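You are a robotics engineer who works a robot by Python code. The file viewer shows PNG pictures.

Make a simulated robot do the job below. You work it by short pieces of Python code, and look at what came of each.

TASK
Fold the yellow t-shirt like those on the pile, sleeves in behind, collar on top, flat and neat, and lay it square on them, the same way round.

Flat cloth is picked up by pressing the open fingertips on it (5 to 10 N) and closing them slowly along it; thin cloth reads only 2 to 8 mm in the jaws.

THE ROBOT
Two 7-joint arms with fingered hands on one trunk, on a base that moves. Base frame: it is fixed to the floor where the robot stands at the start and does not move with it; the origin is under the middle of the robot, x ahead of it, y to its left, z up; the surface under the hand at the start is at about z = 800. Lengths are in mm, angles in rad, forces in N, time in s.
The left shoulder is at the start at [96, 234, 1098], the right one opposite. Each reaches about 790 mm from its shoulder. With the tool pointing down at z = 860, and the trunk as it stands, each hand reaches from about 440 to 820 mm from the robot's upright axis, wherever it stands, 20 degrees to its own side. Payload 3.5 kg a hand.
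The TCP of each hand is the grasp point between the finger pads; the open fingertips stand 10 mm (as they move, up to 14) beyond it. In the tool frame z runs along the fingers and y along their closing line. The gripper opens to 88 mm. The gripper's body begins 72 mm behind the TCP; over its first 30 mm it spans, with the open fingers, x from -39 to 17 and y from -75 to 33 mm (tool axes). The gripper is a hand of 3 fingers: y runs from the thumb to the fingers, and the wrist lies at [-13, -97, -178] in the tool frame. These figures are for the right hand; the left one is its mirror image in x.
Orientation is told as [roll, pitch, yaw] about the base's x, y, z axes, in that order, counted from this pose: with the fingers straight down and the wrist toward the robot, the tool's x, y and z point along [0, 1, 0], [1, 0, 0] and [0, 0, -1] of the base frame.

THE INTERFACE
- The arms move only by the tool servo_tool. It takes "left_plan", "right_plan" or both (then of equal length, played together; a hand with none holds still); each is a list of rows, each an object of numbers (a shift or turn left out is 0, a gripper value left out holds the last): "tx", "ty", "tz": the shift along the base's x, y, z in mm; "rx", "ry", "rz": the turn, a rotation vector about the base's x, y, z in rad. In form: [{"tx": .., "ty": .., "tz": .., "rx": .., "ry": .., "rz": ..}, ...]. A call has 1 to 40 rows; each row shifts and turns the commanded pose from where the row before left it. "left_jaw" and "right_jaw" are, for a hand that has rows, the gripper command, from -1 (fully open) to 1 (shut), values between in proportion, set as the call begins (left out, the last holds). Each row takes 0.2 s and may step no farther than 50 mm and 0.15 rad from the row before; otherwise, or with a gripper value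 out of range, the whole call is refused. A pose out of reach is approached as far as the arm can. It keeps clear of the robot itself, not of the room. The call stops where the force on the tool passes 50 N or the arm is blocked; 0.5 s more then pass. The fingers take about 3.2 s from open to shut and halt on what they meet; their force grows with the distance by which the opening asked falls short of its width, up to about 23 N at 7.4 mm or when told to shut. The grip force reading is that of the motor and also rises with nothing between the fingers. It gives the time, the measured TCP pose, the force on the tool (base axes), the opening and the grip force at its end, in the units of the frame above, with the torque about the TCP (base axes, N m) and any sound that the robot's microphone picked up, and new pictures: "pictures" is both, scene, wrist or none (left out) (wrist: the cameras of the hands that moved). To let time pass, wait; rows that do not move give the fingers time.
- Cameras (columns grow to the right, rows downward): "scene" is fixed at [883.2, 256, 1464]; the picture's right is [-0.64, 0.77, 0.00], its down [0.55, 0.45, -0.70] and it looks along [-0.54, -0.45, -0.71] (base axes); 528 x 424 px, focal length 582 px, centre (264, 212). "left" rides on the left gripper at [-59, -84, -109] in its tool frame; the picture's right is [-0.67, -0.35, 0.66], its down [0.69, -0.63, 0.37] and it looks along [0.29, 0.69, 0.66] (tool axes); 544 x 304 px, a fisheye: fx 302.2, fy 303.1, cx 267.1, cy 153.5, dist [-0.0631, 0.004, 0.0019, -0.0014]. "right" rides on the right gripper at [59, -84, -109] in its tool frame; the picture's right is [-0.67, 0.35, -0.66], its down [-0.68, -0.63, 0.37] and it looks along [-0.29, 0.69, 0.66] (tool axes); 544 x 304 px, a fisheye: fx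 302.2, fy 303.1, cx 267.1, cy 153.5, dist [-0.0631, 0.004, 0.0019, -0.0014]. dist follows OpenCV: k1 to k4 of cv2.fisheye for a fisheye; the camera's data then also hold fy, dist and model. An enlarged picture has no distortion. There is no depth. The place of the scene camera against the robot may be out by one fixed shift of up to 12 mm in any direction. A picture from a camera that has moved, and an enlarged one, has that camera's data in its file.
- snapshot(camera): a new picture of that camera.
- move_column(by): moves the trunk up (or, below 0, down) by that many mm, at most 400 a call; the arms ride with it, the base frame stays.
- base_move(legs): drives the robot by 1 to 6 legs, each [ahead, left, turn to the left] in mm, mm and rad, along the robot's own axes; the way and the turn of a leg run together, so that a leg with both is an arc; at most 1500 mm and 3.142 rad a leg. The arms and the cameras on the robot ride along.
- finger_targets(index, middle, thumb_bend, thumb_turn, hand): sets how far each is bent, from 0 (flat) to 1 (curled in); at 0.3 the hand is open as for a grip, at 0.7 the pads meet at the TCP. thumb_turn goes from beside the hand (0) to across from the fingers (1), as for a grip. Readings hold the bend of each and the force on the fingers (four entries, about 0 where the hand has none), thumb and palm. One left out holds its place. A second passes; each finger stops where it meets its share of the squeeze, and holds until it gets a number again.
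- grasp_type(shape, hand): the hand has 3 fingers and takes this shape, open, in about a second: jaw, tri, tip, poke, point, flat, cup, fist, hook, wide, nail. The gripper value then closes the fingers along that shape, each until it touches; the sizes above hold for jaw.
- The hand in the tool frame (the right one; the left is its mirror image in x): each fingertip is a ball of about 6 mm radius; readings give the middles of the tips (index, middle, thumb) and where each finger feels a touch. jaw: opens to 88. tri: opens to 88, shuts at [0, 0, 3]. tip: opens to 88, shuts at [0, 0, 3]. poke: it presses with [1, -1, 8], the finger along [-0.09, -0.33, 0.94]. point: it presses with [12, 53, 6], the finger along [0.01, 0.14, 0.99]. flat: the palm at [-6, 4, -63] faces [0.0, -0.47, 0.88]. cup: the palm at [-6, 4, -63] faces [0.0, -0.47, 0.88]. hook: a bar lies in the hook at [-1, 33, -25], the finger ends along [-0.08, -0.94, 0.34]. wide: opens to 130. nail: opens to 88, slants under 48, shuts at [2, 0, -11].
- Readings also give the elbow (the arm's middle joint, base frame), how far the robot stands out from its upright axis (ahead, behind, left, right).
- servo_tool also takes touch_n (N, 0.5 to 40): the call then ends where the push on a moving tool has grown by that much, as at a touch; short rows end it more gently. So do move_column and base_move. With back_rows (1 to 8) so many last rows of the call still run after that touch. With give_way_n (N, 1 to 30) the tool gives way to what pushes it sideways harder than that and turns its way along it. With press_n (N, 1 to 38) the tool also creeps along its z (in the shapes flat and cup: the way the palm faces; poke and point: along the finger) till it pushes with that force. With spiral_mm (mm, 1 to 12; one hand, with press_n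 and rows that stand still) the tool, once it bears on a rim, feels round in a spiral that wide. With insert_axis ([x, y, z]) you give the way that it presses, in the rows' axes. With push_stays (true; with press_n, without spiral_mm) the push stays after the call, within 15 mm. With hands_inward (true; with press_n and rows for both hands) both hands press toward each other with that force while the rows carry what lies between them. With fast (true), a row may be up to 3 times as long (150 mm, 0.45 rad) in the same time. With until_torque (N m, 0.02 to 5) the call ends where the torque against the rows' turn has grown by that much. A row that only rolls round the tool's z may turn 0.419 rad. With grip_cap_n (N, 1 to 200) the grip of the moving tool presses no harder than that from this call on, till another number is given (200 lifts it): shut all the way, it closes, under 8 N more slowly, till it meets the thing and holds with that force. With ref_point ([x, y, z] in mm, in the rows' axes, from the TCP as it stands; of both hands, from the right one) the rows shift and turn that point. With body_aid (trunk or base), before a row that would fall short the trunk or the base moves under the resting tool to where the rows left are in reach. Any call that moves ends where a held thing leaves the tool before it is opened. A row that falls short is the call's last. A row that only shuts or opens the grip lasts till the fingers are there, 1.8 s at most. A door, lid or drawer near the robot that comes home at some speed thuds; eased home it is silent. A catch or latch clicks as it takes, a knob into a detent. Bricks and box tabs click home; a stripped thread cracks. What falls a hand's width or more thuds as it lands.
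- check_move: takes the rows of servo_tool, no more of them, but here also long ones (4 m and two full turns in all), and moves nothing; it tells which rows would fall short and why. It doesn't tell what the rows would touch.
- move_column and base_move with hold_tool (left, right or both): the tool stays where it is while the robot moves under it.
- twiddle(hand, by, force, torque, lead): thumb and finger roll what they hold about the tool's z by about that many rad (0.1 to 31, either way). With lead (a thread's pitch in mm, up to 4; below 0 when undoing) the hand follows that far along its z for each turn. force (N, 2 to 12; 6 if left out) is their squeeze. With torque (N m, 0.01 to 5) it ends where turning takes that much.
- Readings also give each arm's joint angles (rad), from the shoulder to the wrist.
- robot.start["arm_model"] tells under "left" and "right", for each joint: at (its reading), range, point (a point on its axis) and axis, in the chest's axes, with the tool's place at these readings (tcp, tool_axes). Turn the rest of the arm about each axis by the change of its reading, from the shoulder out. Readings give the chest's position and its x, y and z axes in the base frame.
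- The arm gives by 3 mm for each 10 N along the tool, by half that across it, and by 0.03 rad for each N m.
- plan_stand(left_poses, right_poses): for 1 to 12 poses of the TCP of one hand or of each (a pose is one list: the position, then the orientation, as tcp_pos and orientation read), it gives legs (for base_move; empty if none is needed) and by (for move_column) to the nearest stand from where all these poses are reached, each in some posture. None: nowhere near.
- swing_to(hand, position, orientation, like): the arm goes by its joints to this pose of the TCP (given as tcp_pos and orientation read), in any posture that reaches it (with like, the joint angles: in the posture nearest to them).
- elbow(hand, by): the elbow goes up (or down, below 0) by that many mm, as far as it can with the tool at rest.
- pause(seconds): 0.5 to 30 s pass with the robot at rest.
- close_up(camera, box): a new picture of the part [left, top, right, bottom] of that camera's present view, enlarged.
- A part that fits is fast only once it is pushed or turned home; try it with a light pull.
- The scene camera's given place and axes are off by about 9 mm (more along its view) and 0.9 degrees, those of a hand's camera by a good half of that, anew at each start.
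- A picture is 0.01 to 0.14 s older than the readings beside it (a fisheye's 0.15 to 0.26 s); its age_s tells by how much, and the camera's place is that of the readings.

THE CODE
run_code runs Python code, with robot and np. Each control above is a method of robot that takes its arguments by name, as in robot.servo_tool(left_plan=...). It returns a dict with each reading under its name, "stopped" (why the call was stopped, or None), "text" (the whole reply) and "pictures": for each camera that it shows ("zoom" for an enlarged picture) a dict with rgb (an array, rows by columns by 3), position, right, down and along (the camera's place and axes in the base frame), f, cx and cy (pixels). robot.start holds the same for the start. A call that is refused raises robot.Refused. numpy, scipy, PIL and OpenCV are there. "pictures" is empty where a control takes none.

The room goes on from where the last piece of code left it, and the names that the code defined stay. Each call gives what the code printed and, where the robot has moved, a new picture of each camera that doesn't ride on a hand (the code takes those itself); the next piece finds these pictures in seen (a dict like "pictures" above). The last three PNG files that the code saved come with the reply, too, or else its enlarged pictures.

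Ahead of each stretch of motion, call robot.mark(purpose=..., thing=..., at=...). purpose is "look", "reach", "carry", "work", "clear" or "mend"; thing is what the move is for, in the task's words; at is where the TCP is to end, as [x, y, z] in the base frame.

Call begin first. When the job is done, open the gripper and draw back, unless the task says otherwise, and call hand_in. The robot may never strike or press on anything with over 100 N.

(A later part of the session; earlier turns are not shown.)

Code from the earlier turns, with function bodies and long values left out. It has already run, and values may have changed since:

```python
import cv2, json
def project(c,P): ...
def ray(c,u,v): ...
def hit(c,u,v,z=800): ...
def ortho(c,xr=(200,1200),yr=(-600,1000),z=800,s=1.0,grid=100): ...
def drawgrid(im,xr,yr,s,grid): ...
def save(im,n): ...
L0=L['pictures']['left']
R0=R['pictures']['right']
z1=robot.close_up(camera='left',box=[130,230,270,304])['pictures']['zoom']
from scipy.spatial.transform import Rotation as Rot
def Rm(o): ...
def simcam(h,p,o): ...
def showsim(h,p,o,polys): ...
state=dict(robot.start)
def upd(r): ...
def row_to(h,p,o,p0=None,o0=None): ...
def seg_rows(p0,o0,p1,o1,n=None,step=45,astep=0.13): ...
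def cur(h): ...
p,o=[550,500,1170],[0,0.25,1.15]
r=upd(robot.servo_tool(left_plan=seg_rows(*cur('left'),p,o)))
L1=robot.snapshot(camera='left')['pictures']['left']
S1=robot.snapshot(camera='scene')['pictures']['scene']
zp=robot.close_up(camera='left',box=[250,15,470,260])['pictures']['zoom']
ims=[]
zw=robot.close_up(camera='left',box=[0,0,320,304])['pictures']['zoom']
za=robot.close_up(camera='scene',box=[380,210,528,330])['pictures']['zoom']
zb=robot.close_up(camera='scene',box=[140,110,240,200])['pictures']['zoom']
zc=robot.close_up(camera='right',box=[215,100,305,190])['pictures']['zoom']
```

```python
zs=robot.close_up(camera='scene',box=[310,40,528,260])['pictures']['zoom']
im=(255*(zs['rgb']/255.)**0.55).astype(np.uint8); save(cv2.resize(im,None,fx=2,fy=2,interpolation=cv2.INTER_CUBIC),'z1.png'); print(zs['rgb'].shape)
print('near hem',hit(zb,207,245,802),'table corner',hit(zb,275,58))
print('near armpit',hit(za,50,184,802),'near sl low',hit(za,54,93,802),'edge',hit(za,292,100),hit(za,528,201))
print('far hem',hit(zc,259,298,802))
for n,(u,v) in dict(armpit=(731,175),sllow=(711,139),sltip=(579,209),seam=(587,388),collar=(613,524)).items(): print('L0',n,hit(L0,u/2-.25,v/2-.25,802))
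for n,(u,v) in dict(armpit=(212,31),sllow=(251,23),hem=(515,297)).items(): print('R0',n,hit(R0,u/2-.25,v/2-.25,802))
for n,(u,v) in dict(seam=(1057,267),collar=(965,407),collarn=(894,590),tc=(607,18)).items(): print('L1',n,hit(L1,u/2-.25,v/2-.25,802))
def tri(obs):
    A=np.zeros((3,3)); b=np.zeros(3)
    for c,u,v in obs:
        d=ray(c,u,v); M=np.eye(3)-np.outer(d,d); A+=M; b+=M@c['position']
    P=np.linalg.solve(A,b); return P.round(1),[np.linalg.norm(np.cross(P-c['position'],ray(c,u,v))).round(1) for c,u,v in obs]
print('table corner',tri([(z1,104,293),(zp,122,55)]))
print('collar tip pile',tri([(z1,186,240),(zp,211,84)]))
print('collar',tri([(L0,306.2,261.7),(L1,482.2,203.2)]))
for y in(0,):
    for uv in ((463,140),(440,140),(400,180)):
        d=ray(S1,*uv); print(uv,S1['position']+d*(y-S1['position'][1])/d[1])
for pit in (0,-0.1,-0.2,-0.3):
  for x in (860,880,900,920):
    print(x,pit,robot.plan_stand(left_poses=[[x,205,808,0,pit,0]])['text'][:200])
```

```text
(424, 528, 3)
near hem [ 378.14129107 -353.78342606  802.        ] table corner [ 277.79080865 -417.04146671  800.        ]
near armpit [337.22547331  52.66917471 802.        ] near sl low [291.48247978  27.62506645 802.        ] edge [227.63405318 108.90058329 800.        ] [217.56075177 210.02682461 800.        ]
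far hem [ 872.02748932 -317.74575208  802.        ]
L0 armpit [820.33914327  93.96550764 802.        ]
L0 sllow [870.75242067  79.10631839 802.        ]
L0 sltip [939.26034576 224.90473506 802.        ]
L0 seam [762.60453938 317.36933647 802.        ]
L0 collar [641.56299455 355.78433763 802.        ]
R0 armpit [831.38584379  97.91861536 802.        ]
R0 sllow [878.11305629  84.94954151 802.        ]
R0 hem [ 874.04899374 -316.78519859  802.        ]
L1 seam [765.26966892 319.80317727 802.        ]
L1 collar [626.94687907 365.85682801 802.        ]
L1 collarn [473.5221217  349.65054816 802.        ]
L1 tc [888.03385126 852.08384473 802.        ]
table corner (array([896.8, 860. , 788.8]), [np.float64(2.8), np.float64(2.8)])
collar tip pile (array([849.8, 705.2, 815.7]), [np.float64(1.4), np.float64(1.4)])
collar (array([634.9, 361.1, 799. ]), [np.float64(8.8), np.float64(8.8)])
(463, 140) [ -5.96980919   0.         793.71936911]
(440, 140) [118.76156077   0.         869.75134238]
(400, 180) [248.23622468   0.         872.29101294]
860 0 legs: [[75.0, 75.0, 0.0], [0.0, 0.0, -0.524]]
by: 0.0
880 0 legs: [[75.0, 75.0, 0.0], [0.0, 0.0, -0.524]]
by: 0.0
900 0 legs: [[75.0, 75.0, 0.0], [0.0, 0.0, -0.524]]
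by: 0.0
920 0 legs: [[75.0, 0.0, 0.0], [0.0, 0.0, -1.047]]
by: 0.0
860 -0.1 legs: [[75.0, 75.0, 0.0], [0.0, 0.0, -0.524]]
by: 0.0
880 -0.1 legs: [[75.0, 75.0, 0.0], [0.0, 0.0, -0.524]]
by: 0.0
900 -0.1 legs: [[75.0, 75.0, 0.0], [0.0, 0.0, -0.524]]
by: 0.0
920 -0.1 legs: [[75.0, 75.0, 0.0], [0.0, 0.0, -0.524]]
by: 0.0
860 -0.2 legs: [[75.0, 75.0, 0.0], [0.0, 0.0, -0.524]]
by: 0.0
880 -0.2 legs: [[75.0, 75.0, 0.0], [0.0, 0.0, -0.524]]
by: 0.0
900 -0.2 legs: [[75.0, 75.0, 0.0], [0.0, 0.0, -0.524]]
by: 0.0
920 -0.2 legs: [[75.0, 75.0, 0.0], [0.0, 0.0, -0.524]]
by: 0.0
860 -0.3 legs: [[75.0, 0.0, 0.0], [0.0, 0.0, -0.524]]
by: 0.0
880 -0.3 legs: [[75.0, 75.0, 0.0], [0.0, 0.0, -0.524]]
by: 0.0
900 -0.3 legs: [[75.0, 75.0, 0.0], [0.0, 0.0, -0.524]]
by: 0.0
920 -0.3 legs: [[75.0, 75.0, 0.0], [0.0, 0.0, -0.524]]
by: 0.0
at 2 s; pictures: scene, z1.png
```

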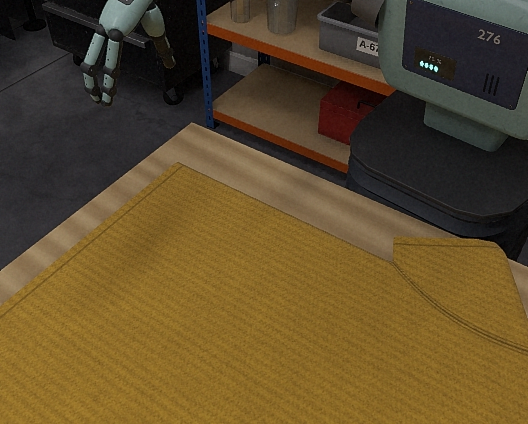

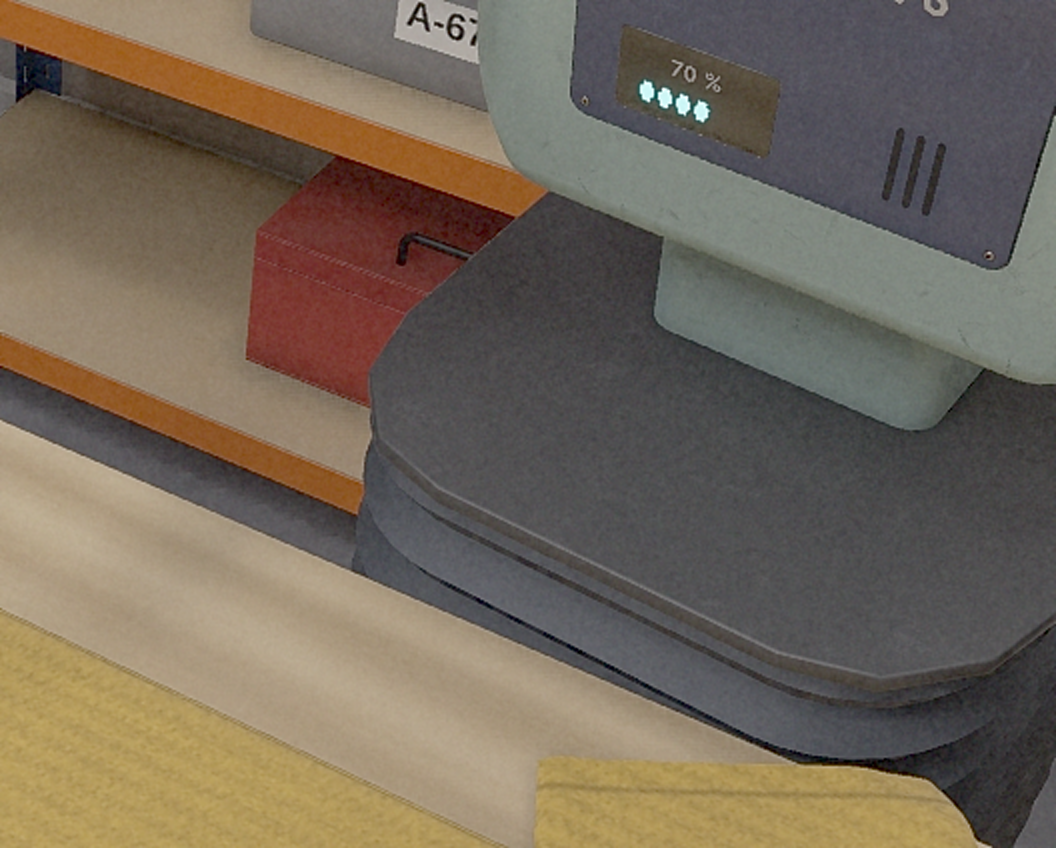

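```python
import re
def cm(h,p,o):
    t=robot.check_move(**{h+'_plan':[row_to(h,p,o)]})['text'].split('\n')[0]
    return re.sub(r'; with body_aid.*','',t).replace('hand would fall short: row 1 (row 1: ','')
for x in (840,860,880,900):
    for pit in (0,-0.15):
        print(x,pit,cm('left',[x,215,808],[0,pit,0]))
for x in (830,850,870):
    print(x,cm('right',[x,-295,808],[0,0,0.1]))
print(robot.plan_stand(left_poses=[[860,215,808,0,0,0]],right_poses=[[840,-295,808,0,0,0]])['text'])
print(robot.plan_stand(left_poses=[[840,215,808,0,0,0]],right_poses=[[840,-295,808,0,0,0]])['text'])
print(robot.plan_stand(left_poses=[[900,215,808,0,0,0]],right_poses=[[840,-295,808,0,0,0]])['text'])
```

```text
840 0 left the arm is stretched; short by 120.0 mm and 0.244 rad; the last pose is in reach with the trunk moved by -150.0 mm
840 -0.15 left the arm is stretched; short by 75.0 mm and 0.157 rad; the last pose is in reach with the trunk moved by -150.0 mm
860 0 left the arm is stretched; short by 157.0 mm and 0.332 rad; the last pose is in reach with the trunk moved by -150.0 mm
860 -0.15 left the arm is stretched; short by 112.0 mm and 0.244 rad; the last pose is in reach with the trunk moved by -100.0 mm
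880 0 left the arm is stretched; short by 189.0 mm and 0.384 rad; no clear posture reaches the last pose from here; it does with the base 100.0 mm ahead and 0.0 to the left and the trunk moved by -150.0
880 -0.15 left the arm is stretched; short by 148.0 mm and 0.314 rad; the last pose is in reach with the trunk moved by -150.0 mm
900 0 left the arm is stretched; short by 227.0 mm and 0.454 rad; no clear posture reaches the last pose from here; it does with the base 100.0 mm ahead and 0.0 to the left and the trunk moved by -150.0
900 -0.15 left the arm is stretched; short by 182.0 mm and 0.367 rad; no clear posture reaches the last pose from here; it does with the base 100.0 mm ahead and 0.0 to the left and the trunk moved by -150.0
830 right joint 7 at its end (1 is at the shoulder); short by 118.0 mm and 0.035 rad; the last pose is in reach with the trunk moved by -150.0 mm
850 right joint 7 at its end (1 is at the shoulder); short by 141.0 mm and 0.035 rad; the last pose is in reach with the trunk moved by -150.0 mm
870 right joint 7 at its end (1 is at the shoulder); short by 165.0 mm and 0.035 rad; no clear posture reaches the last pose from here; it does with the base 100.0 mm ahead and 0.0 to the left and the trunk moved by -150.0
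legs: [[75.0, -75.0, 0.0]]
by: -100.0
legs: [[75.0, -75.0, 0.0]]
by: -100.0
legs: None
by: None
at 2 s; pictures: scene
```

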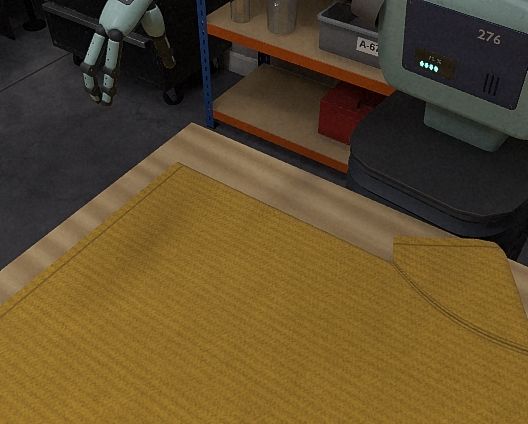

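```python
from scipy.optimize import least_squares
AM=robot.start['arm_model']
def fk(h,q):
    m=AM[h]; R=np.eye(3); t=np.zeros(3); pts=[]
    for i in range(7):
        a=np.array(m['axis'][i]); a/=np.linalg.norm(a); p=np.array(m['point'][i])
        pts.append(R@p+t)
        Ri=Rot.from_rotvec(a*(q[i]-m['at'][i])).as_matrix()
        t=R@(p-Ri@p)+t; R=R@Ri
    return R@np.array(m['tcp'])+t, R@np.array(m['tool_axes']).T, np.array(pts)
def chest(s=None):
    s=s or state; return np.array(s['chest position']),np.array(s['chest axes']).T
def fkb(h,q,ch):
    p,R,pts=fk(h,q); return ch[1]@p+ch[0],ch[1]@R,pts@ch[1].T+ch[0]
def ik(h,p,o,q0,ch,w=0.02):
    rng=np.array(AM[h]['range']); Rt=Rm(o) if np.ndim(o)==1 else o; q0=np.clip(q0,rng[:,0]+0.031,rng[:,1]-0.031)
    def f(q):
        P,R,_=fkb(h,q,ch); U,_,Vt=np.linalg.svd(Rt@R.T)
        return np.r_[(P-p)/100,Rot.from_matrix(U@Vt).as_rotvec()*2,w*(q-q0)]
    s=least_squares(f,q0,bounds=(rng[:,0]+0.03,rng[:,1]-0.03))
    return s.x,np.linalg.norm(s.fun[:3])*100,np.linalg.norm(s.fun[3:6])/2
for h in('left','right'):
    P,R,pts=fkb(h,state[h+'_joint angles'],chest()); print(h,P.round(),state[h+'_tcp_pos'],pts.round())
H0=np.array([625.5,-336.]); ang=np.arctan2(75,693)
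U=np.array([np.cos(ang),np.sin(ang)]); V=np.array([-np.sin(ang),np.cos(ang)])
def uv2b(u,v,z=None):
    p=H0+u*U+v*V; return p if z is None else np.r_[p,z]
def b2uv(p): d=np.array(p[:2])-H0; return np.array([d@U,d@V])
for n,p in dict(nh=(378,-354),fh=(873,-317),na=(337,52.7),fa=(826,96),nsl=(291.5,27.6),fsl=(874,82),ftip=(940,222),seam=(764,318.5),cf=(627,365.8),cn=(473.5,349.6)).items(): print(n,b2uv(p).round())
print(ang, project(za,uv2b(-376,520,802)))
```

```text
left [ 545.  502. 1173.] [549.8, 501.8, 1169.8] [[  72.  174. 1084.]
 [  96.  233. 1105.]
 [ 143.  305. 1134.]
 [ 272.  454. 1213.]
 [ 351.  476. 1263.]
 [ 513.  462. 1370.]
 [ 522.  481. 1319.]]
right [ 529. -220. 1109.] [533.1, -220.3, 1106.0] [[  73. -172. 1084.]
 [  96. -231. 1107.]
 [ 139. -304. 1139.]
 [ 262. -456. 1224.]
 [ 331. -395. 1253.]
 [ 432. -233. 1287.]
 [ 465. -233. 1243.]]
nh [-248.    9.]
fh [248.  -8.]
na [-245.  417.]
fa [246. 408.]
nsl [-293.  397.]
fsl [292. 389.]
ftip [373. 521.]
seam [208. 636.]
cf [ 77. 698.]
cn [-77. 698.]
0.10780551787752311 [393.22166896  89.09748552]
at 2 s; pictures: none, as the robot has not moved
```

```python
from scipy.spatial.transform import Slerp
def jaw(w): return float(np.clip(1-2*w/88,-1,1))
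def rows_from(poses,p0,o0):
    rows=[]; Rp=Rm(o0); pp=np.array(p0,float)
    for p,o in poses:
        R=Rm(o) if np.ndim(o)==1 else o; rv=Rot.from_matrix(R@Rp.T).as_rotvec(); d=np.array(p,float)-pp
        rows.append(dict(tx=float(d[0]),ty=float(d[1]),tz=float(d[2]),rx=float(rv[0]),ry=float(rv[1]),rz=float(rv[2]))); Rp=R; pp=np.array(p,float)
    return rows
def line(h,p,o,n,ease=False):
    p0,o0=cur(h); sl=Slerp([0,1],Rot.from_matrix([Rm(o0),Rm(o)])); t=np.arange(1,n+1)/n
    if ease: t=0.5*t+0.5*(3*t**2-2*t**3)
    return rows_from([(p0+(np.array(p)-p0)*k,sl(k).as_matrix()) for k in t],p0,o0)
def brief(r):
    print('t',r['time_s'],'stopped',r['stopped'])
    for h in('left','right'):
        print(h,r[h+'_tcp_pos'],r[h+'_orientation'],'F',r[h+'_wrist_force'],'w',r[h+'_width'],'g',r[h+'_grasp_force'],'ff',r[h+'_finger forces'],'\n   q',r[h+'_joint angles'],'elb',r[h+'_elbow'])
    print('chest',r['chest position'],np.round(np.arcsin(-r['chest axes'][0][2]),3),'travel',r['trunk travel left (down, up)'],'base',r['robot x, y, heading'],'out',r['stands out'])
    known=tuple(k+':' for k in state.keys())
    for l in r['text'].split('\n'):
        if not l.startswith(known): print('  >',l)
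lp=line('left',[740,225,1085],[0,0,ang],11); rp=line('right',[700,-280,1085],[0,0,ang],11)
c=robot.check_move(left_plan=lp,right_plan=rp)['text']; print(c)
if 'short' not in c:
    robot.mark(purpose='reach',thing='far sleeve and far hem corner of the yellow t-shirt',at=uv2b(300,535,808).tolist())
    r=upd(robot.servo_tool(left_plan=lp,right_plan=rp,left_jaw=jaw(44),right_jaw=jaw(40))); brief(r)
    r=upd(robot.move_column(by=-90)); brief(r)
```

```text
right hand would fall short: row 10, 11 (row 10: joint 7 at its end (1 is at the shoulder); short by 13.0 mm and 0.017 rad; another posture of the arm reaches the last pose; with body_aid the robot looks for a place from which the rows are in reach)
left fingertips at the last pose, as now bent (base frame): [[788.0, 223.0, 1085.0], [787.0, 237.0, 1084.0], [689.0, 217.0, 1086.0]]
right fingertips at the last pose, as now bent (base frame): [[747.0, -270.0, 1085.0], [750.0, -284.0, 1084.0], [649.0, -285.0, 1086.0]]
at 2 s; pictures: scene
```

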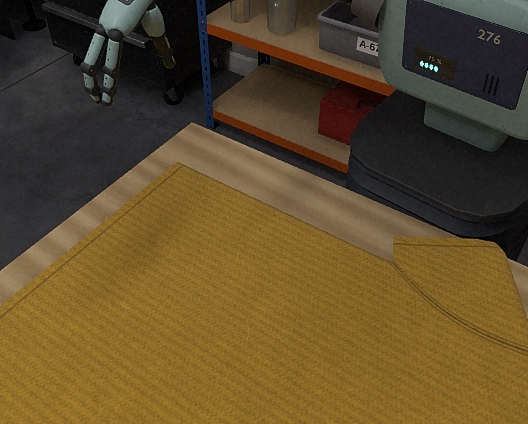

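```python
def margin(h,q):
    rng=np.array(AM[h]['range']); return float(np.min(np.minimum(q-rng[:,0],rng[:,1]-q)))
def family(h,p,o,ch,n=40,seed=0):
    rs=np.random.RandomState(seed); rng=np.array(AM[h]['range']); out=[]
    for i in range(n):
        q0=rng[:,0]+rs.rand(7)*(rng[:,1]-rng[:,0])
        q,e,ea=ik(h,p,o,q0,ch,w=0.002)
        if e<2 and ea<0.01: out.append((q,fkb(h,q,ch)[2][3],margin(h,q)))
    out.sort(key=lambda a:(np.sign(a[0][5]),a[1][2])); return out
def pf(f):
    for q,e,m in f: print(q.round(2),e.round(),round(m,2))
pf(family('right',[700,-280,1085],[0,0,ang],chest()))
print(); pf(family('left',[740,225,1085],[0,0,ang],chest()))
```

```text
[ 1.55  0.43  0.33  1.03  0.94 -2.22  0.62] [ 394. -274. 1070.] 0.64
[ 1.58  0.36  0.46  1.03  0.8  -2.23  0.55] [ 396. -257. 1071.] 0.63
[ 1.52  0.57  0.08  1.03  1.17 -2.15  0.72] [ 388. -308. 1075.] 0.71
[ 1.52  0.62 -0.01  1.03  1.25 -2.12  0.75] [ 385. -319. 1079.] 0.75
[ 1.65  0.25  0.71  1.03  0.5  -2.2   0.39] [ 398. -224. 1080.] 0.65
[ 1.53  0.7  -0.16  1.03  1.36 -2.04  0.78] [ 380. -337. 1087.] 0.82
[ 1.75  0.15  0.99  1.04  0.16 -2.1   0.18] [ 396. -192. 1100.] 0.55
[ 1.8   0.12  1.1   1.04  0.02 -2.04  0.1 ] [ 394. -181. 1110.] 0.52
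[ 1.59  0.86 -0.52  1.03  1.58 -1.85  0.8 ] [ 367. -367. 1116.] 1.0
[ 1.63  0.92 -0.67  1.03  1.66 -1.76  0.8 ] [ 361. -376. 1130.] 1.0
[ 1.9   0.08  1.32  1.04 -0.24 -1.93 -0.05] [ 390. -165. 1133.] 0.48
[ 2.11  0.07  1.75  1.05 -0.72 -1.66 -0.29] [ 377. -148. 1182.] 0.47
[ 1.91  1.07 -1.33  1.05  1.97 -1.4   0.72] [ 340. -388. 1193.] 0.89
[ 2.25  1.04 -2.04  1.04  2.36 -1.06  0.53] [ 325. -365. 1254.] 0.5
[ 2.3   1.02 -2.16  1.04  2.45 -1.01  0.48] [ 323. -357. 1263.] 0.4
[ 2.43  0.9  -2.54  1.03  2.81 -0.87  0.26] [ 320. -326. 1289.] 0.03
[1.52 0.57 0.07 1.03 2.83 2.15 2.38] [ 388. -309. 1075.] 0.03
[1.52 0.57 0.07 1.03 2.83 2.15 2.38] [ 388. -309. 1075.] 0.03
[ 1.74  1.01 -0.96  1.04 -2.28  1.59  2.97] [ 351. -386. 1158.] 0.03
[2.15 0.08 1.83 1.04 1.38 1.61 1.86] [ 374. -148. 1192.] 0.48
[2.37 0.22 2.36 1.04 1.03 1.24 1.98] [ 353. -166. 1255.] 0.2
[2.43 0.29 2.54 1.03 0.88 1.13 2.06] [ 345. -180. 1272.] 0.03
[2.43 0.29 2.54 1.03 0.88 1.13 2.06] [ 345. -180. 1272.] 0.03
[ 2.43  0.9  -2.54  1.03 -0.79  0.87  2.95] [ 320. -326. 1289.] 0.03
[ 2.43  0.9  -2.54  1.03 -0.79  0.87  2.95] [ 320. -326. 1289.] 0.03

[ 1.72  0.32  0.33  0.72  0.52 -1.93  0.71] [ 399.  228. 1111.] 0.69
[ 1.71  0.34  0.26  0.72  0.59 -1.94  0.74] [ 399.  233. 1111.] 0.69
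[ 1.71  0.36  0.23  0.72  0.62 -1.94  0.75] [ 399.  236. 1111.] 0.69
[ 1.71  0.36  0.21  0.72  0.64 -1.94  0.76] [ 399.  238. 1111.] 0.69
[ 1.7   0.46 -0.07  0.72  0.91 -1.91  0.85] [ 397.  260. 1116.] 0.69
[ 1.82  0.16  0.86  0.73 -0.05 -1.83  0.47] [ 395.  187. 1123.] 0.56
[ 1.71  0.54 -0.28  0.72  1.09 -1.87  0.9 ] [ 395.  274. 1124.] 0.69
[ 1.84  0.14  0.93  0.73 -0.12 -1.81  0.44] [ 394.  182. 1126.] 0.54
[ 1.73  0.59 -0.45  0.73  1.23 -1.82  0.93] [ 393.  285. 1132.] 0.69
[ 1.88  0.12  1.07  0.73 -0.27 -1.76  0.38] [ 391.  174. 1134.] 0.52
[ 1.9   0.1   1.14  0.74 -0.34 -1.74  0.35] [ 390.  170. 1138.] 0.51
[ 1.8   0.69 -0.78  0.73  1.47 -1.7   0.97] [ 387.  300. 1152.] 0.7
[ 1.84  0.72 -0.93  0.73  1.57 -1.65  0.97] [ 385.  304. 1162.] 0.7
[ 1.85  0.73 -0.99  0.73  1.61 -1.62  0.97] [ 383.  306. 1166.] 0.7
[ 2.07  0.07  1.64  0.74 -0.87 -1.52  0.17] [ 380.  152. 1172.] 0.47
[ 2.15  0.77 -1.89  0.74  2.23 -1.24  0.85] [ 366.  296. 1228.] 0.64
[ 2.32  0.64 -2.54  0.73  2.82 -1.02  0.61] [ 357.  260. 1258.] 0.03
[1.7  0.39 0.14 0.72 2.6  1.93 2.67] [ 399.  243. 1112.] 0.26
[ 1.7   0.47 -0.08  0.72  2.83  1.91  2.77] [ 397.  261. 1117.] 0.03
[2.02 0.07 1.51 0.74 1.47 1.58 2.42] [ 383.  155. 1163.] 0.47
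[2.22 0.12 2.12 0.73 1.03 1.3  2.5 ] [ 370.  154. 1209.] 0.45
[2.3  0.19 2.4  0.73 0.78 1.17 2.58] [ 364.  164. 1229.] 0.17
[ 2.16  0.77 -1.91  0.74 -1.59  1.23 -2.97] [ 365.  296. 1230.] 0.03
[ 2.16  0.77 -1.91  0.74 -1.58  1.23 -2.97] [ 365.  296. 1230.] 0.03
[ 2.16  0.77 -1.91  0.74 -1.58  1.23 -2.97] [ 365.  296. 1230.] 0.03
[2.3  0.19 2.4  0.73 0.77 1.17 2.58] [ 364.  164. 1230.] 0.16
[ 2.16  0.77 -1.91  0.74 -1.58  1.23 -2.97] [ 365.  296. 1230.] 0.03
[ 2.16  0.77 -1.92  0.74 -1.57  1.23 -2.97] [ 365.  296. 1230.] 0.03
[ 2.16  0.77 -1.92  0.74 -1.57  1.22 -2.97] [ 365.  296. 1230.] 0.03
at 2 s; pictures: none, as the robot has not moved
```

```python
robot.mark(purpose='reach',thing='far sleeve and far hem corner of the yellow t-shirt',at=uv2b(300,535,808).tolist())
lp=line('left',[740,225,1085],[0,0,ang],10)
r=upd(robot.servo_tool(left_plan=lp,left_jaw=jaw(44)))
robot.mark(purpose='reach',thing='far hem corner of the yellow t-shirt',at=uv2b(214,20,808).tolist())
r=upd(robot.swing_to(hand='right',position=[700,-285,1085],orientation=[0,0,float(ang)],like=[1.57,0.82,-0.42,1.03,1.52,-1.9,0.8])); brief(r)
r=upd(robot.move_column(by=-90)); brief(r)
```

```text
t 10.2 stopped None
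left [740.4, 223.0, 1085.7] [-0.003, -0.002, 0.11] F [-0.6, -1.8, 0.2] w 43.7 g 0.0 ff [0.0, 0.1, 0.0, 0.0, 0.1, 0.0] 
   q [1.808, 0.728, -0.843, 0.785, 1.532, -1.702, 1.007] elb [384.0, 308.0, 1157.0]
right [700.0, -285.4, 1085.5] [0.002, 0.0, 0.11] F [-0.6, -1.0, -0.7] w 87.7 g 0.1 ff [0.1, 0.1, 0.0, 0.1, 0.0, 0.1] 
   q [1.559, 0.843, -0.41, 1.059, 1.546, -1.922, 0.817] elb [368.0, -367.0, 1107.0]
chest [38.7, -0.3, 1091.2] 0.216 travel [-171.0, 283.0] base [-2.9, -1.9, -0.001] out [800.0, 230.0, 380.0, 440.0]
t 11.8 stopped None
left [738.1, 222.6, 999.0] [-0.005, -0.009, 0.11] F [-1.1, -0.6, 0.0] w 43.7 g 0.0 ff [0.0, 0.1, 0.1, 0.0, 0.1, 0.1] 
   q [1.805, 0.791, -0.497, 1.122, 1.496, -2.091, 1.248] elb [427.0, 331.0, 1010.0]
right [697.7, -285.0, 998.4] [0.0, -0.003, 0.11] F [-0.4, -0.5, -0.5] w 87.7 g 0.0 ff [0.1, 0.1, 0.1, 0.1, 0.0, 0.1] 
   q [1.688, 1.054, -0.496, 1.312, 1.761, -2.004, 1.016] elb [389.0, -406.0, 1007.0]
chest [82.3, -0.3, 986.4] 0.369 travel [-81.0, 373.0] base [-2.9, -1.9, -0.001] out [790.0, 240.0, 410.0, 480.0]
at 12 s; pictures: scene
```

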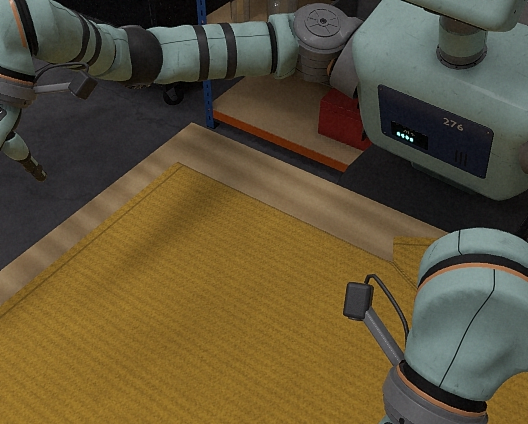

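```python
ch1=(np.array([37.6,0.5,1091.3]),np.array([[0.977,-0.0001,-0.2133],[0,1,-0.0005],[0.2133,0.0005,0.977]]).T)
ch2=chest()
zs2=robot.close_up(camera='scene',box=[310,40,528,260])['pictures']['zoom']
im=(255*(zs2['rgb']/255.)**0.55).astype(np.uint8); save(cv2.resize(im,None,fx=2,fy=2,interpolation=cv2.INTER_CUBIC),'z1.png')
L2=robot.snapshot(camera='left')['pictures']['left']; R2=robot.snapshot(camera='right')['pictures']['right']
save(np.vstack([L2['rgb'],R2['rgb']]),'h.png')
for x in (850,865,880,895):
    print(x,cm('left',[x,225,808],[0,0,ang]))
for x in (835,850):
    print(x,cm('right',[x,-295,808],[0,0,ang]))
```

```text
850 left the arm is stretched; short by 42.0 mm and 0.0 rad; the last pose is in reach with the trunk moved by -50.0 mm
865 left the arm is stretched; short by 68.0 mm and 0.0 rad; no clear posture reaches the last pose from here; it does with the base 100.0 mm ahead and 0.0 to the left
880 left the arm is stretched; short by 90.0 mm and 0.0 rad; no clear posture reaches the last pose from here; it does with the base 100.0 mm ahead and 0.0 to the left
895 left the arm is stretched; short by 112.0 mm and 0.0 rad; no clear posture reaches the last pose from here; it does with the base 200.0 mm ahead and 0.0 to the left
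835 right the arm is stretched; short by 24.0 mm and 0.0 rad; the last pose is in reach with the trunk moved by -50.0 mm
850 right the arm is stretched; short by 49.0 mm and 0.0 rad; no clear posture reaches the last pose from here; it does with the base 100.0 mm ahead and 0.0 to the left
at 12 s; pictures: scene, z1.png, h.png
```

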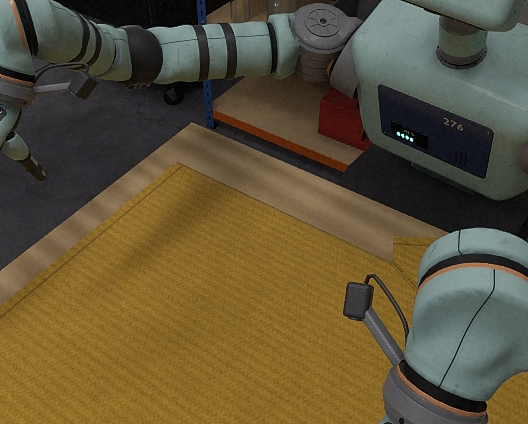

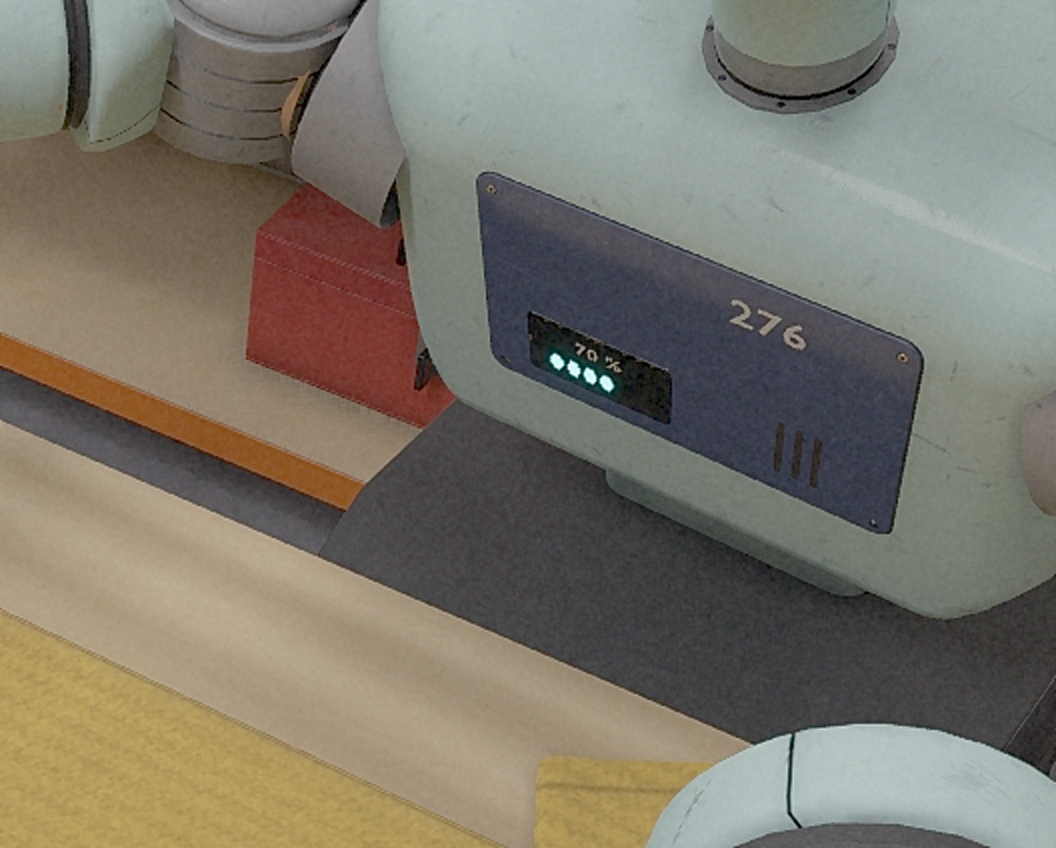

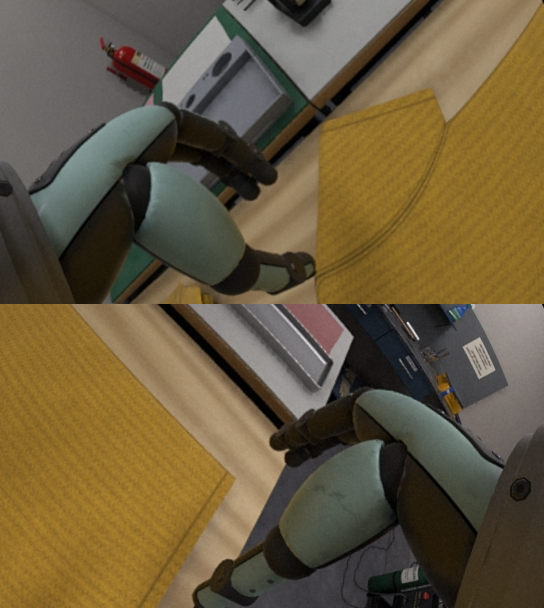

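```python
def inchest(c,ch):
    d=dict(c); d['position']=ch[1].T@(c['position']-ch[0])
    for k in('right','down','along'): d[k]=ch[1].T@c[k]
    return d
a=inchest(zs,ch1); b=inchest(zs2,ch2)
scr=[]
for p,q in (((585,101),(507,360)),((989,256),(874,523)),((621,26),(529,311)),((768,157),(670,424))):
    P=tri([(a,p[0]/2,p[1]/2),(b,q[0]/2,q[1]/2)]); print(P); scr.append(P[0])
# symmetric screws: depth from symmetry
for xx in (90,100,110,120,130):
    out=[]
    for q in ((507,360),(874,523),(491,189),(902,357)):
        d=ray(b,q[0]/2,q[1]/2); out.append((b['position']+d*(xx-b['position'][0])/d[0]).round())
    print(out)
for n,(u,v) in dict(armpit=(446,124),sllow=(432,89),sltip=(319,123),seam=(317,277)).items(): print('L2',n,hit(L2,u,v,802).round(),b2uv(hit(L2,u,v,802)).round())
print('R2 hem',hit(R2,235,172,802),b2uv(hit(R2,235,172,802)), tri([(R2,235,172),(zc,259,298)]))
print(tri([(L2,446,124),(L0,365.2,87.2),(R0,105.8,15.2)]),tri([(L2,432,89),(L0,355.2,69.2),(R0,125.2,11.2)]))
save(np.hstack([ortho(L2,xr=(700,1000),yr=(0,400),z=802,s=1.5,grid=50),ortho(R2,xr=(700,1000),yr=(-450,-150),z=802,s=1.5,grid=50)]),'o.png')
```

```text
(array([106.8, -83.2, -94.5]), [np.float64(0.1), np.float64(0.1)])
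(array([104.8,  86.8, -96.1]), [np.float64(0.2), np.float64(0.2)])
(array([105. , -71.2, -52.9]), [np.float64(0.1), np.float64(0.1)])
(array([106.5,  -3.7, -87.7]), [np.float64(0.5), np.float64(0.5)])
[array([  90.,  -95., -124.]), array([  90.,   81., -122.]), array([ 90., -96.,  -4.]), array([90., 81., -2.])]
[array([ 100.,  -88., -107.]), array([ 100.,   85., -105.]), array([100., -89.,  12.]), array([100.,  84.,  13.])]
[array([110., -81., -89.]), array([110.,  88., -87.]), array([110., -81.,  27.]), array([110.,  88.,  28.])]
[array([120., -74., -71.]), array([120.,  92., -69.]), array([120., -74.,  42.]), array([120.,  92.,  43.])]
[array([130., -66., -53.]), array([130.,  96., -52.]), array([130., -67.,  57.]), array([130.,  95.,  59.])]
L2 armpit [820.  96. 802.] [240. 408.]
L2 sllow [869.  78. 802.] [286. 385.]
L2 sltip [949. 226. 802.] [382. 523.]
L2 seam [761. 317. 802.] [205. 635.]
R2 hem [ 870.64893029 -312.50177206  802.        ] [246.25407996  -3.01543359] (array([ 847.1, -307.1,  827.8]), [np.float64(1.5), np.float64(1.5)])
(array([820.9,  94.6, 805.7]), [np.float64(2.9), np.float64(2.9), np.float64(5.4)]) (array([865.2,  79.7, 810. ]), [np.float64(1.6), np.float64(1.8), np.float64(3.3)])
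at 12 s; pictures: o.png
```

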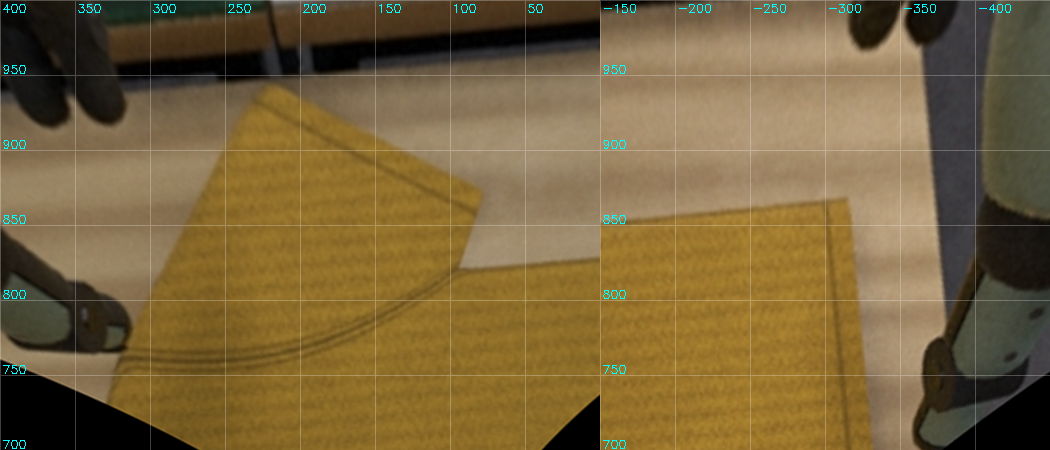

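```python
robot.mark(purpose='reach',thing='far sleeve and far hem corner of the yellow t-shirt',at=uv2b(285,548,808).tolist())
r=upd(robot.move_column(by=-70)); brief(r)
for u in (280,285,290,295,300):
    print(u,uv2b(u,548).round(),cm('left',uv2b(u,548,806),[0,0,ang]))
print(cm('right',uv2b(213,18,806),[0,0,ang]))
```

```text
t 13.2 stopped None
left [738.0, 223.0, 929.3] [-0.002, -0.009, 0.11] F [0.3, -0.6, -0.2] w 43.7 g 0.0 ff [0.0, 0.0, 0.1, 0.0, 0.1, 0.1] 
   q [1.984, 0.962, -0.595, 1.314, 1.728, -2.218, 1.445] elb [453.0, 361.0, 932.0]
right [697.2, -285.3, 928.3] [-0.002, -0.002, 0.11] F [-1.5, 0.2, -0.4] w 87.7 g 0.0 ff [0.0, 0.1, 0.1, 0.1, 0.0, 0.0] 
   q [1.932, 1.279, -0.679, 1.473, 1.95, -1.972, 1.122] elb [399.0, -436.0, 945.0]
chest [123.6, -0.3, 896.6] 0.52 travel [-11.0, 443.0] base [-2.9, -1.9, -0.001] out [790.0, 250.0, 440.0, 510.0]
280 [845. 239.] every row is in reach
285 [850. 239.] every row is in reach
290 [855. 240.] every row is in reach
295 [860. 241.] every row is in reach
300 [865. 241.] left the arm is stretched; short by 4.0 mm and 0.0 rad; no clear posture reaches the last pose from here; it does with the base 100.0 mm ahead and 0.0 to the left; it does with the tool turned by [0.035, -0.262, 0.0] rad about the base axes
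every row is in reach
at 13 s; pictures: scene
```

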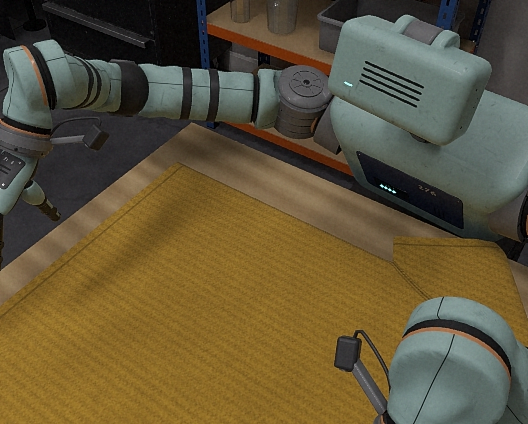

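```python
def simpath(h,poses,ch=None,q=None,verbose=True):
    ch=ch or chest(); q=np.array(state[h+'_joint angles'] if q is None else q); out=[]
    for p,o in poses:
        for it in range(3): q,e,ea=ik(h,np.array(p),o,q,ch,w=0.05)
        pts=fkb(h,q,ch)[2]; out.append((q,pts,e,ea))
        if verbose: print(np.round(p),'err',round(e,1),round(ea,2),'elb',pts[3].round(),'j5',pts[4].round(),'j6',pts[5].round(),'m',round(margin(h,q),2))
    return out
def foldposes(u0,v,F,sgn,n,pitch_end,z0=808,zend=815,hs=0.8,extra=0):
    # held point starts at u0, ends mirrored about F
    r=abs(u0-F); P=[]
    for k in range(1,n+1):
        t=k/n; th=np.pi*t
        u=F+sgn*((r-extra*t)*np.cos(th)); z=z0+(zend-z0)*t+hs*r*np.sin(th)
        P.append((uv2b(u,v,z),[0,pitch_end*t,ang]))
    return P
for h,u,v in(('left',288,546),('right',213,18)):
    p0=cur(h)[0]; pg=uv2b(u,v,808)
    P=[(p0+(pg-p0)*k/4,[0,0,ang]) for k in range(1,5)]+foldposes(u-22,v,136,1,8,-0.6)
    simpath(h,P); print()
```

```text
[767. 227. 899.] err 0.0 0.0 elb [462. 348. 917.] j5 [542. 323. 964.] j6 [ 669.  229. 1077.] m 0.8
[796. 230. 869.] err 0.0 0.0 elb [468. 335. 908.] j5 [554. 316. 946.] j6 [ 698.  233. 1047.] m 0.96
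[824. 234. 838.] err 0.0 0.0 elb [474. 316. 905.] j5 [565. 305. 933.] j6 [ 727.  236. 1016.] m 0.83
[853. 238. 808.] err 0.0 0.0 elb [481. 283. 911.] j5 [576. 285. 926.] j6 [755. 240. 986.] m 0.54
[821. 234. 849.] err 0.0 0.0 elb [468. 334. 900.] j5 [557. 317. 932.] j6 [ 711.  235. 1019.] m 0.97
[793. 231. 883.] err 0.0 0.0 elb [457. 361. 903.] j5 [539. 333. 944.] j6 [ 670.  231. 1045.] m 1.06
[751. 227. 907.] err 0.0 0.0 elb [440. 392. 905.] j5 [512. 351. 953.] j6 [ 617.  225. 1058.] m 0.96
[702. 221. 916.] err 0.0 0.0 elb [418. 422. 908.] j5 [479. 367. 958.] j6 [ 556.  218. 1057.] m 0.71
[653. 216. 908.] err 0.0 0.0 elb [394. 448. 911.] j5 [444. 381. 957.] j6 [ 497.  212. 1038.] m 0.44
[611. 212. 887.] err 0.0 0.0 elb [373. 467. 909.] j5 [414. 389. 946.] j6 [ 446.  206. 1005.] m 0.2
[583. 209. 854.] err 0.3 0.0 elb [376. 460. 837.] j5 [406. 380. 880.] j6 [410. 203. 959.] m 0.03
[573. 207. 815.] err 16.8 0.05 elb [366. 295. 652.] j5 [400. 262. 735.] j6 [413. 195. 917.] m 0.03

[ 732. -288.  898.] err 0.0 0.0 elb [ 418. -421.  927.] j5 [ 499. -402.  974.] j6 [ 637. -311. 1076.] m 1.0
[ 766. -290.  868.] err 0.0 0.0 elb [ 433. -403.  914.] j5 [ 519. -391.  953.] j6 [ 671. -313. 1046.] m 1.1
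[ 801. -293.  838.] err 0.0 0.0 elb [ 448. -378.  905.] j5 [ 539. -375.  935.] j6 [ 706. -316. 1016.] m 0.96
[ 835. -295.  808.] err 0.0 0.0 elb [ 466. -341.  905.] j5 [ 559. -351.  924.] j6 [ 740. -318.  986.] m 0.67
[ 809. -298.  826.] err 0.0 0.0 elb [ 442. -390.  894.] j5 [ 533. -386.  921.] j6 [ 701. -323.  996.] m 1.02
[ 797. -299.  841.] err 0.0 0.0 elb [ 427. -412.  891.] j5 [ 517. -401.  923.] j6 [ 677. -325. 1002.] m 1.18
[ 780. -301.  851.] err 0.0 0.0 elb [ 408. -436.  888.] j5 [ 495. -418.  923.] j6 [ 648. -328. 1003.] m 1.13
[ 759. -303.  856.] err 0.0 0.0 elb [ 384. -460.  886.] j5 [ 470. -435.  921.] j6 [ 616. -332.  997.] m 0.96
[ 738. -306.  853.] err 0.0 0.0 elb [ 358. -481.  884.] j5 [ 443. -449.  916.] j6 [ 585. -335.  983.] m 0.8
[ 720. -308.  844.] err 0.0 0.0 elb [ 332. -497.  883.] j5 [ 417. -461.  909.] j6 [ 558. -338.  962.] m 0.67
[ 708. -309.  831.] err 0.0 0.0 elb [ 312. -508.  879.] j5 [ 397. -469.  898.] j6 [ 538. -340.  936.] m 0.57
[ 704. -309.  815.] err 0.0 0.0 elb [ 300. -513.  864.] j5 [ 385. -472.  878.] j6 [ 526. -341.  907.] m 0.52
at 13 s; pictures: none, as the robot has not moved
```

```python
def curve(h,way,n,o=None):
    # smooth Bezier through control points (first = current pose)
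    p0,o0=cur(h); C=[p0]+[np.array(w,float) for w in way]; o=o0 if o is None else o
    from math import comb
    T=np.linspace(0,1,200); m=len(C)-1
    B=sum(comb(m,i)*((1-T)**(m-i)*T**i)[:,None]*C[i] for i in range(m+1))
    s=np.r_[0,np.cumsum(np.linalg.norm(np.diff(B,axis=0),axis=1))]; s/=s[-1]
    sl=Slerp([0,1],Rot.from_matrix([Rm(o0),Rm(o)])); t=np.arange(1,n+1)/n; t=0.5*t+0.5*(3*t**2-2*t**3)
    return rows_from([(np.array([np.interp(k,s,B[:,j]) for j in range(3)]),sl(min(k,1)).as_matrix()) for k in t],p0,o0)
def go(lp=None,rp=None,**kw):
    a={}
    if lp is not None: a['left_plan']=lp
    if rp is not None: a['right_plan']=rp
    c=robot.check_move(**a)['text']
    if 'short' in c: print(c); raise RuntimeError('short')
    r=upd(robot.servo_tool(**a,**kw)); brief(r); return r
def snaps(tag=None,f=2):
    global Lc,Rc,Sc
    Lc=robot.snapshot(camera='left')['pictures']['left']; Rc=robot.snapshot(camera='right')['pictures']['right']; Sc=robot.snapshot(camera='scene')['pictures']['scene']
    if tag: PICS[tag]=(Lc,Rc,Sc)
    save(cv2.resize(np.vstack([Lc['rgb'],Rc['rgb']]),None,fx=f,fy=f,interpolation=cv2.INTER_CUBIC),'h.png')
PICS={}
lp=curve('left',[uv2b(270,546,900),uv2b(288,546,828)],7,[0,0,ang]); rp=curve('right',[uv2b(195,20,900),uv2b(211,20,828)],7,[0,0,ang])
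r=go(lp,rp,right_jaw=jaw(42))
snaps('pre1')
def tips(h):
    p,o=cur(h); return np.array(state[h+'_fingertips'])@Rm(o).T+p
print([b2uv(t).round() for t in tips('left')],[b2uv(t).round() for t in tips('right')],state['left_fingertips'],state['right_fingertips'])
save(np.hstack([ortho(Lc,xr=(750,1000),yr=(100,350),z=802,s=2,grid=50),ortho(Rc,xr=(700,950),yr=(-400,-150),z=802,s=2,grid=50)]),'o.png')
```

```text
t 15.8 stopped None
left [857.8, 237.9, 824.6] [-0.002, 0.005, 0.108] F [0.3, -0.2, 2.3] w 43.7 g 0.0 ff [0.0, 0.1, 0.0, 0.0, 0.1, 0.0] 
   q [2.058, 0.663, -0.642, 0.504, 1.25, -1.548, 0.761] elb [480.0, 273.0, 927.0]
right [836.3, -292.9, 824.6] [0.0, 0.002, 0.11] F [-0.6, -1.5, -0.4] w 41.4 g 0.0 ff [0.0, 0.0, 0.1, 0.0, 0.0, 0.1] 
   q [1.955, 0.878, -0.688, 0.712, 1.527, -1.555, 0.529] elb [464.0, -340.0, 914.0]
chest [125.2, -0.3, 896.4] 0.522 travel [-11.0, 443.0] base [-2.9, -1.9, -0.001] out [910.0, 250.0, 340.0, 410.0]
[array([320., 541.]), array([321., 555.]), array([265., 546.])] [array([241.,  26.]), array([241.,  11.]), array([188.,  21.])] [[-4.4, 27.1, 3.7], [9.2, 28.2, 2.7], [0.1, -27.8, 2.0]] [[5.3, 26.9, 2.9], [-9.4, 26.8, 3.3], [0.4, -26.4, 1.9]]
at 16 s; pictures: scene, h.png, o.png
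```

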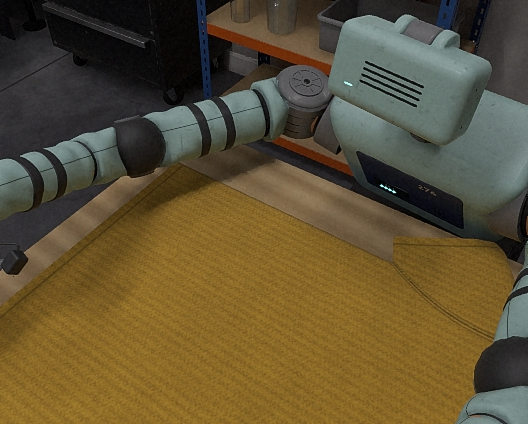

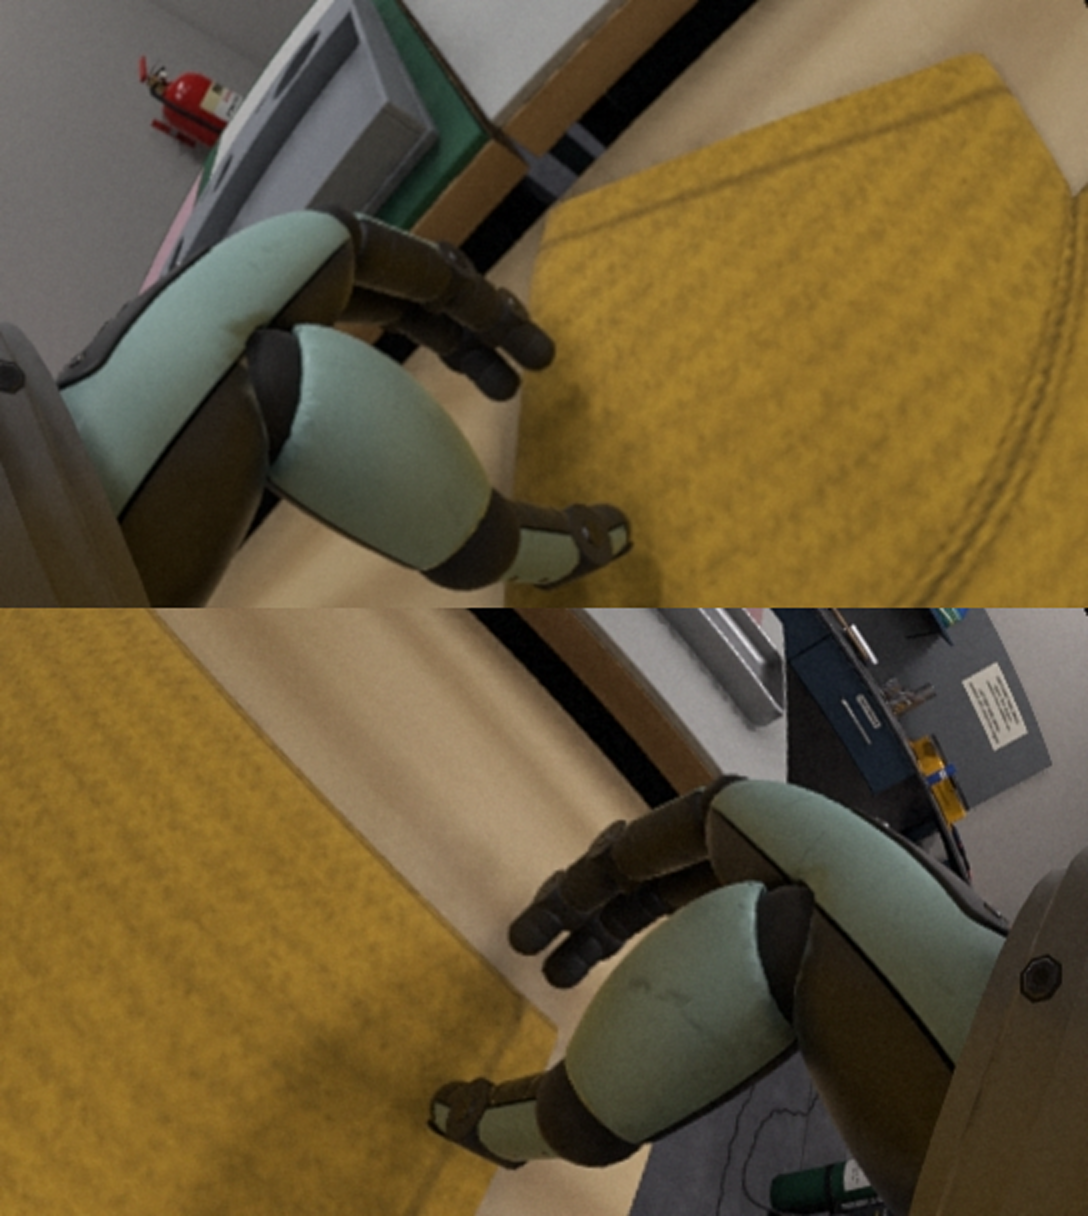

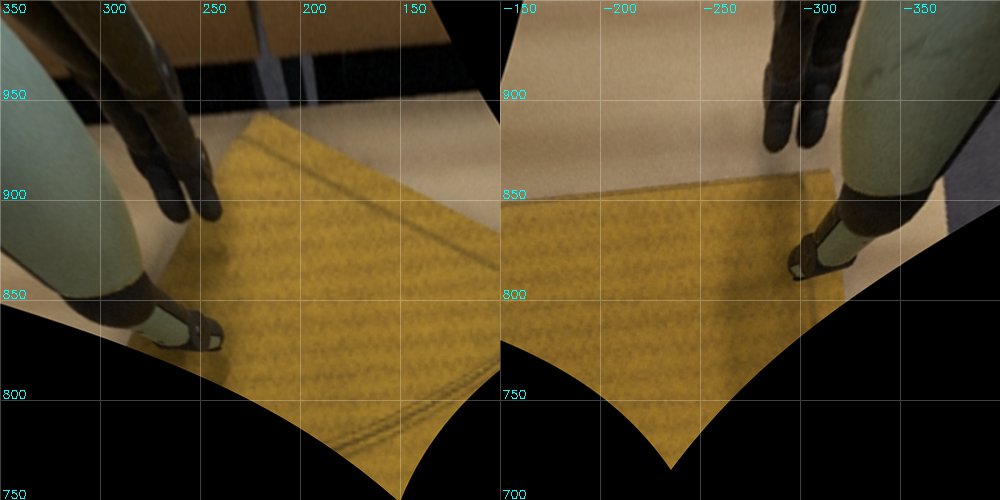

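```python
out=[]
for h,box in(('left',[210,140,350,290]),('right',[190,140,330,290])):
    z=robot.close_up(camera=h,box=box)['pictures']['zoom']; im=(255*(z['rgb']/255.)**0.7).astype(np.uint8).copy()
    for t in tips(h):
        q=project(z,t); rr=6*z['f']/((t-z['position'])@z['along'])
        cv2.circle(im,tuple(int(round(k)) for k in q),int(rr),(255,0,0),1)
        q=project(z,[t[0],t[1],802]); cv2.circle(im,tuple(int(round(k)) for k in q),2,(0,0,255),-1)
    out.append(im)
save(np.hstack(out),'z.png')
```

```text
at 16 s; pictures: z.png
```

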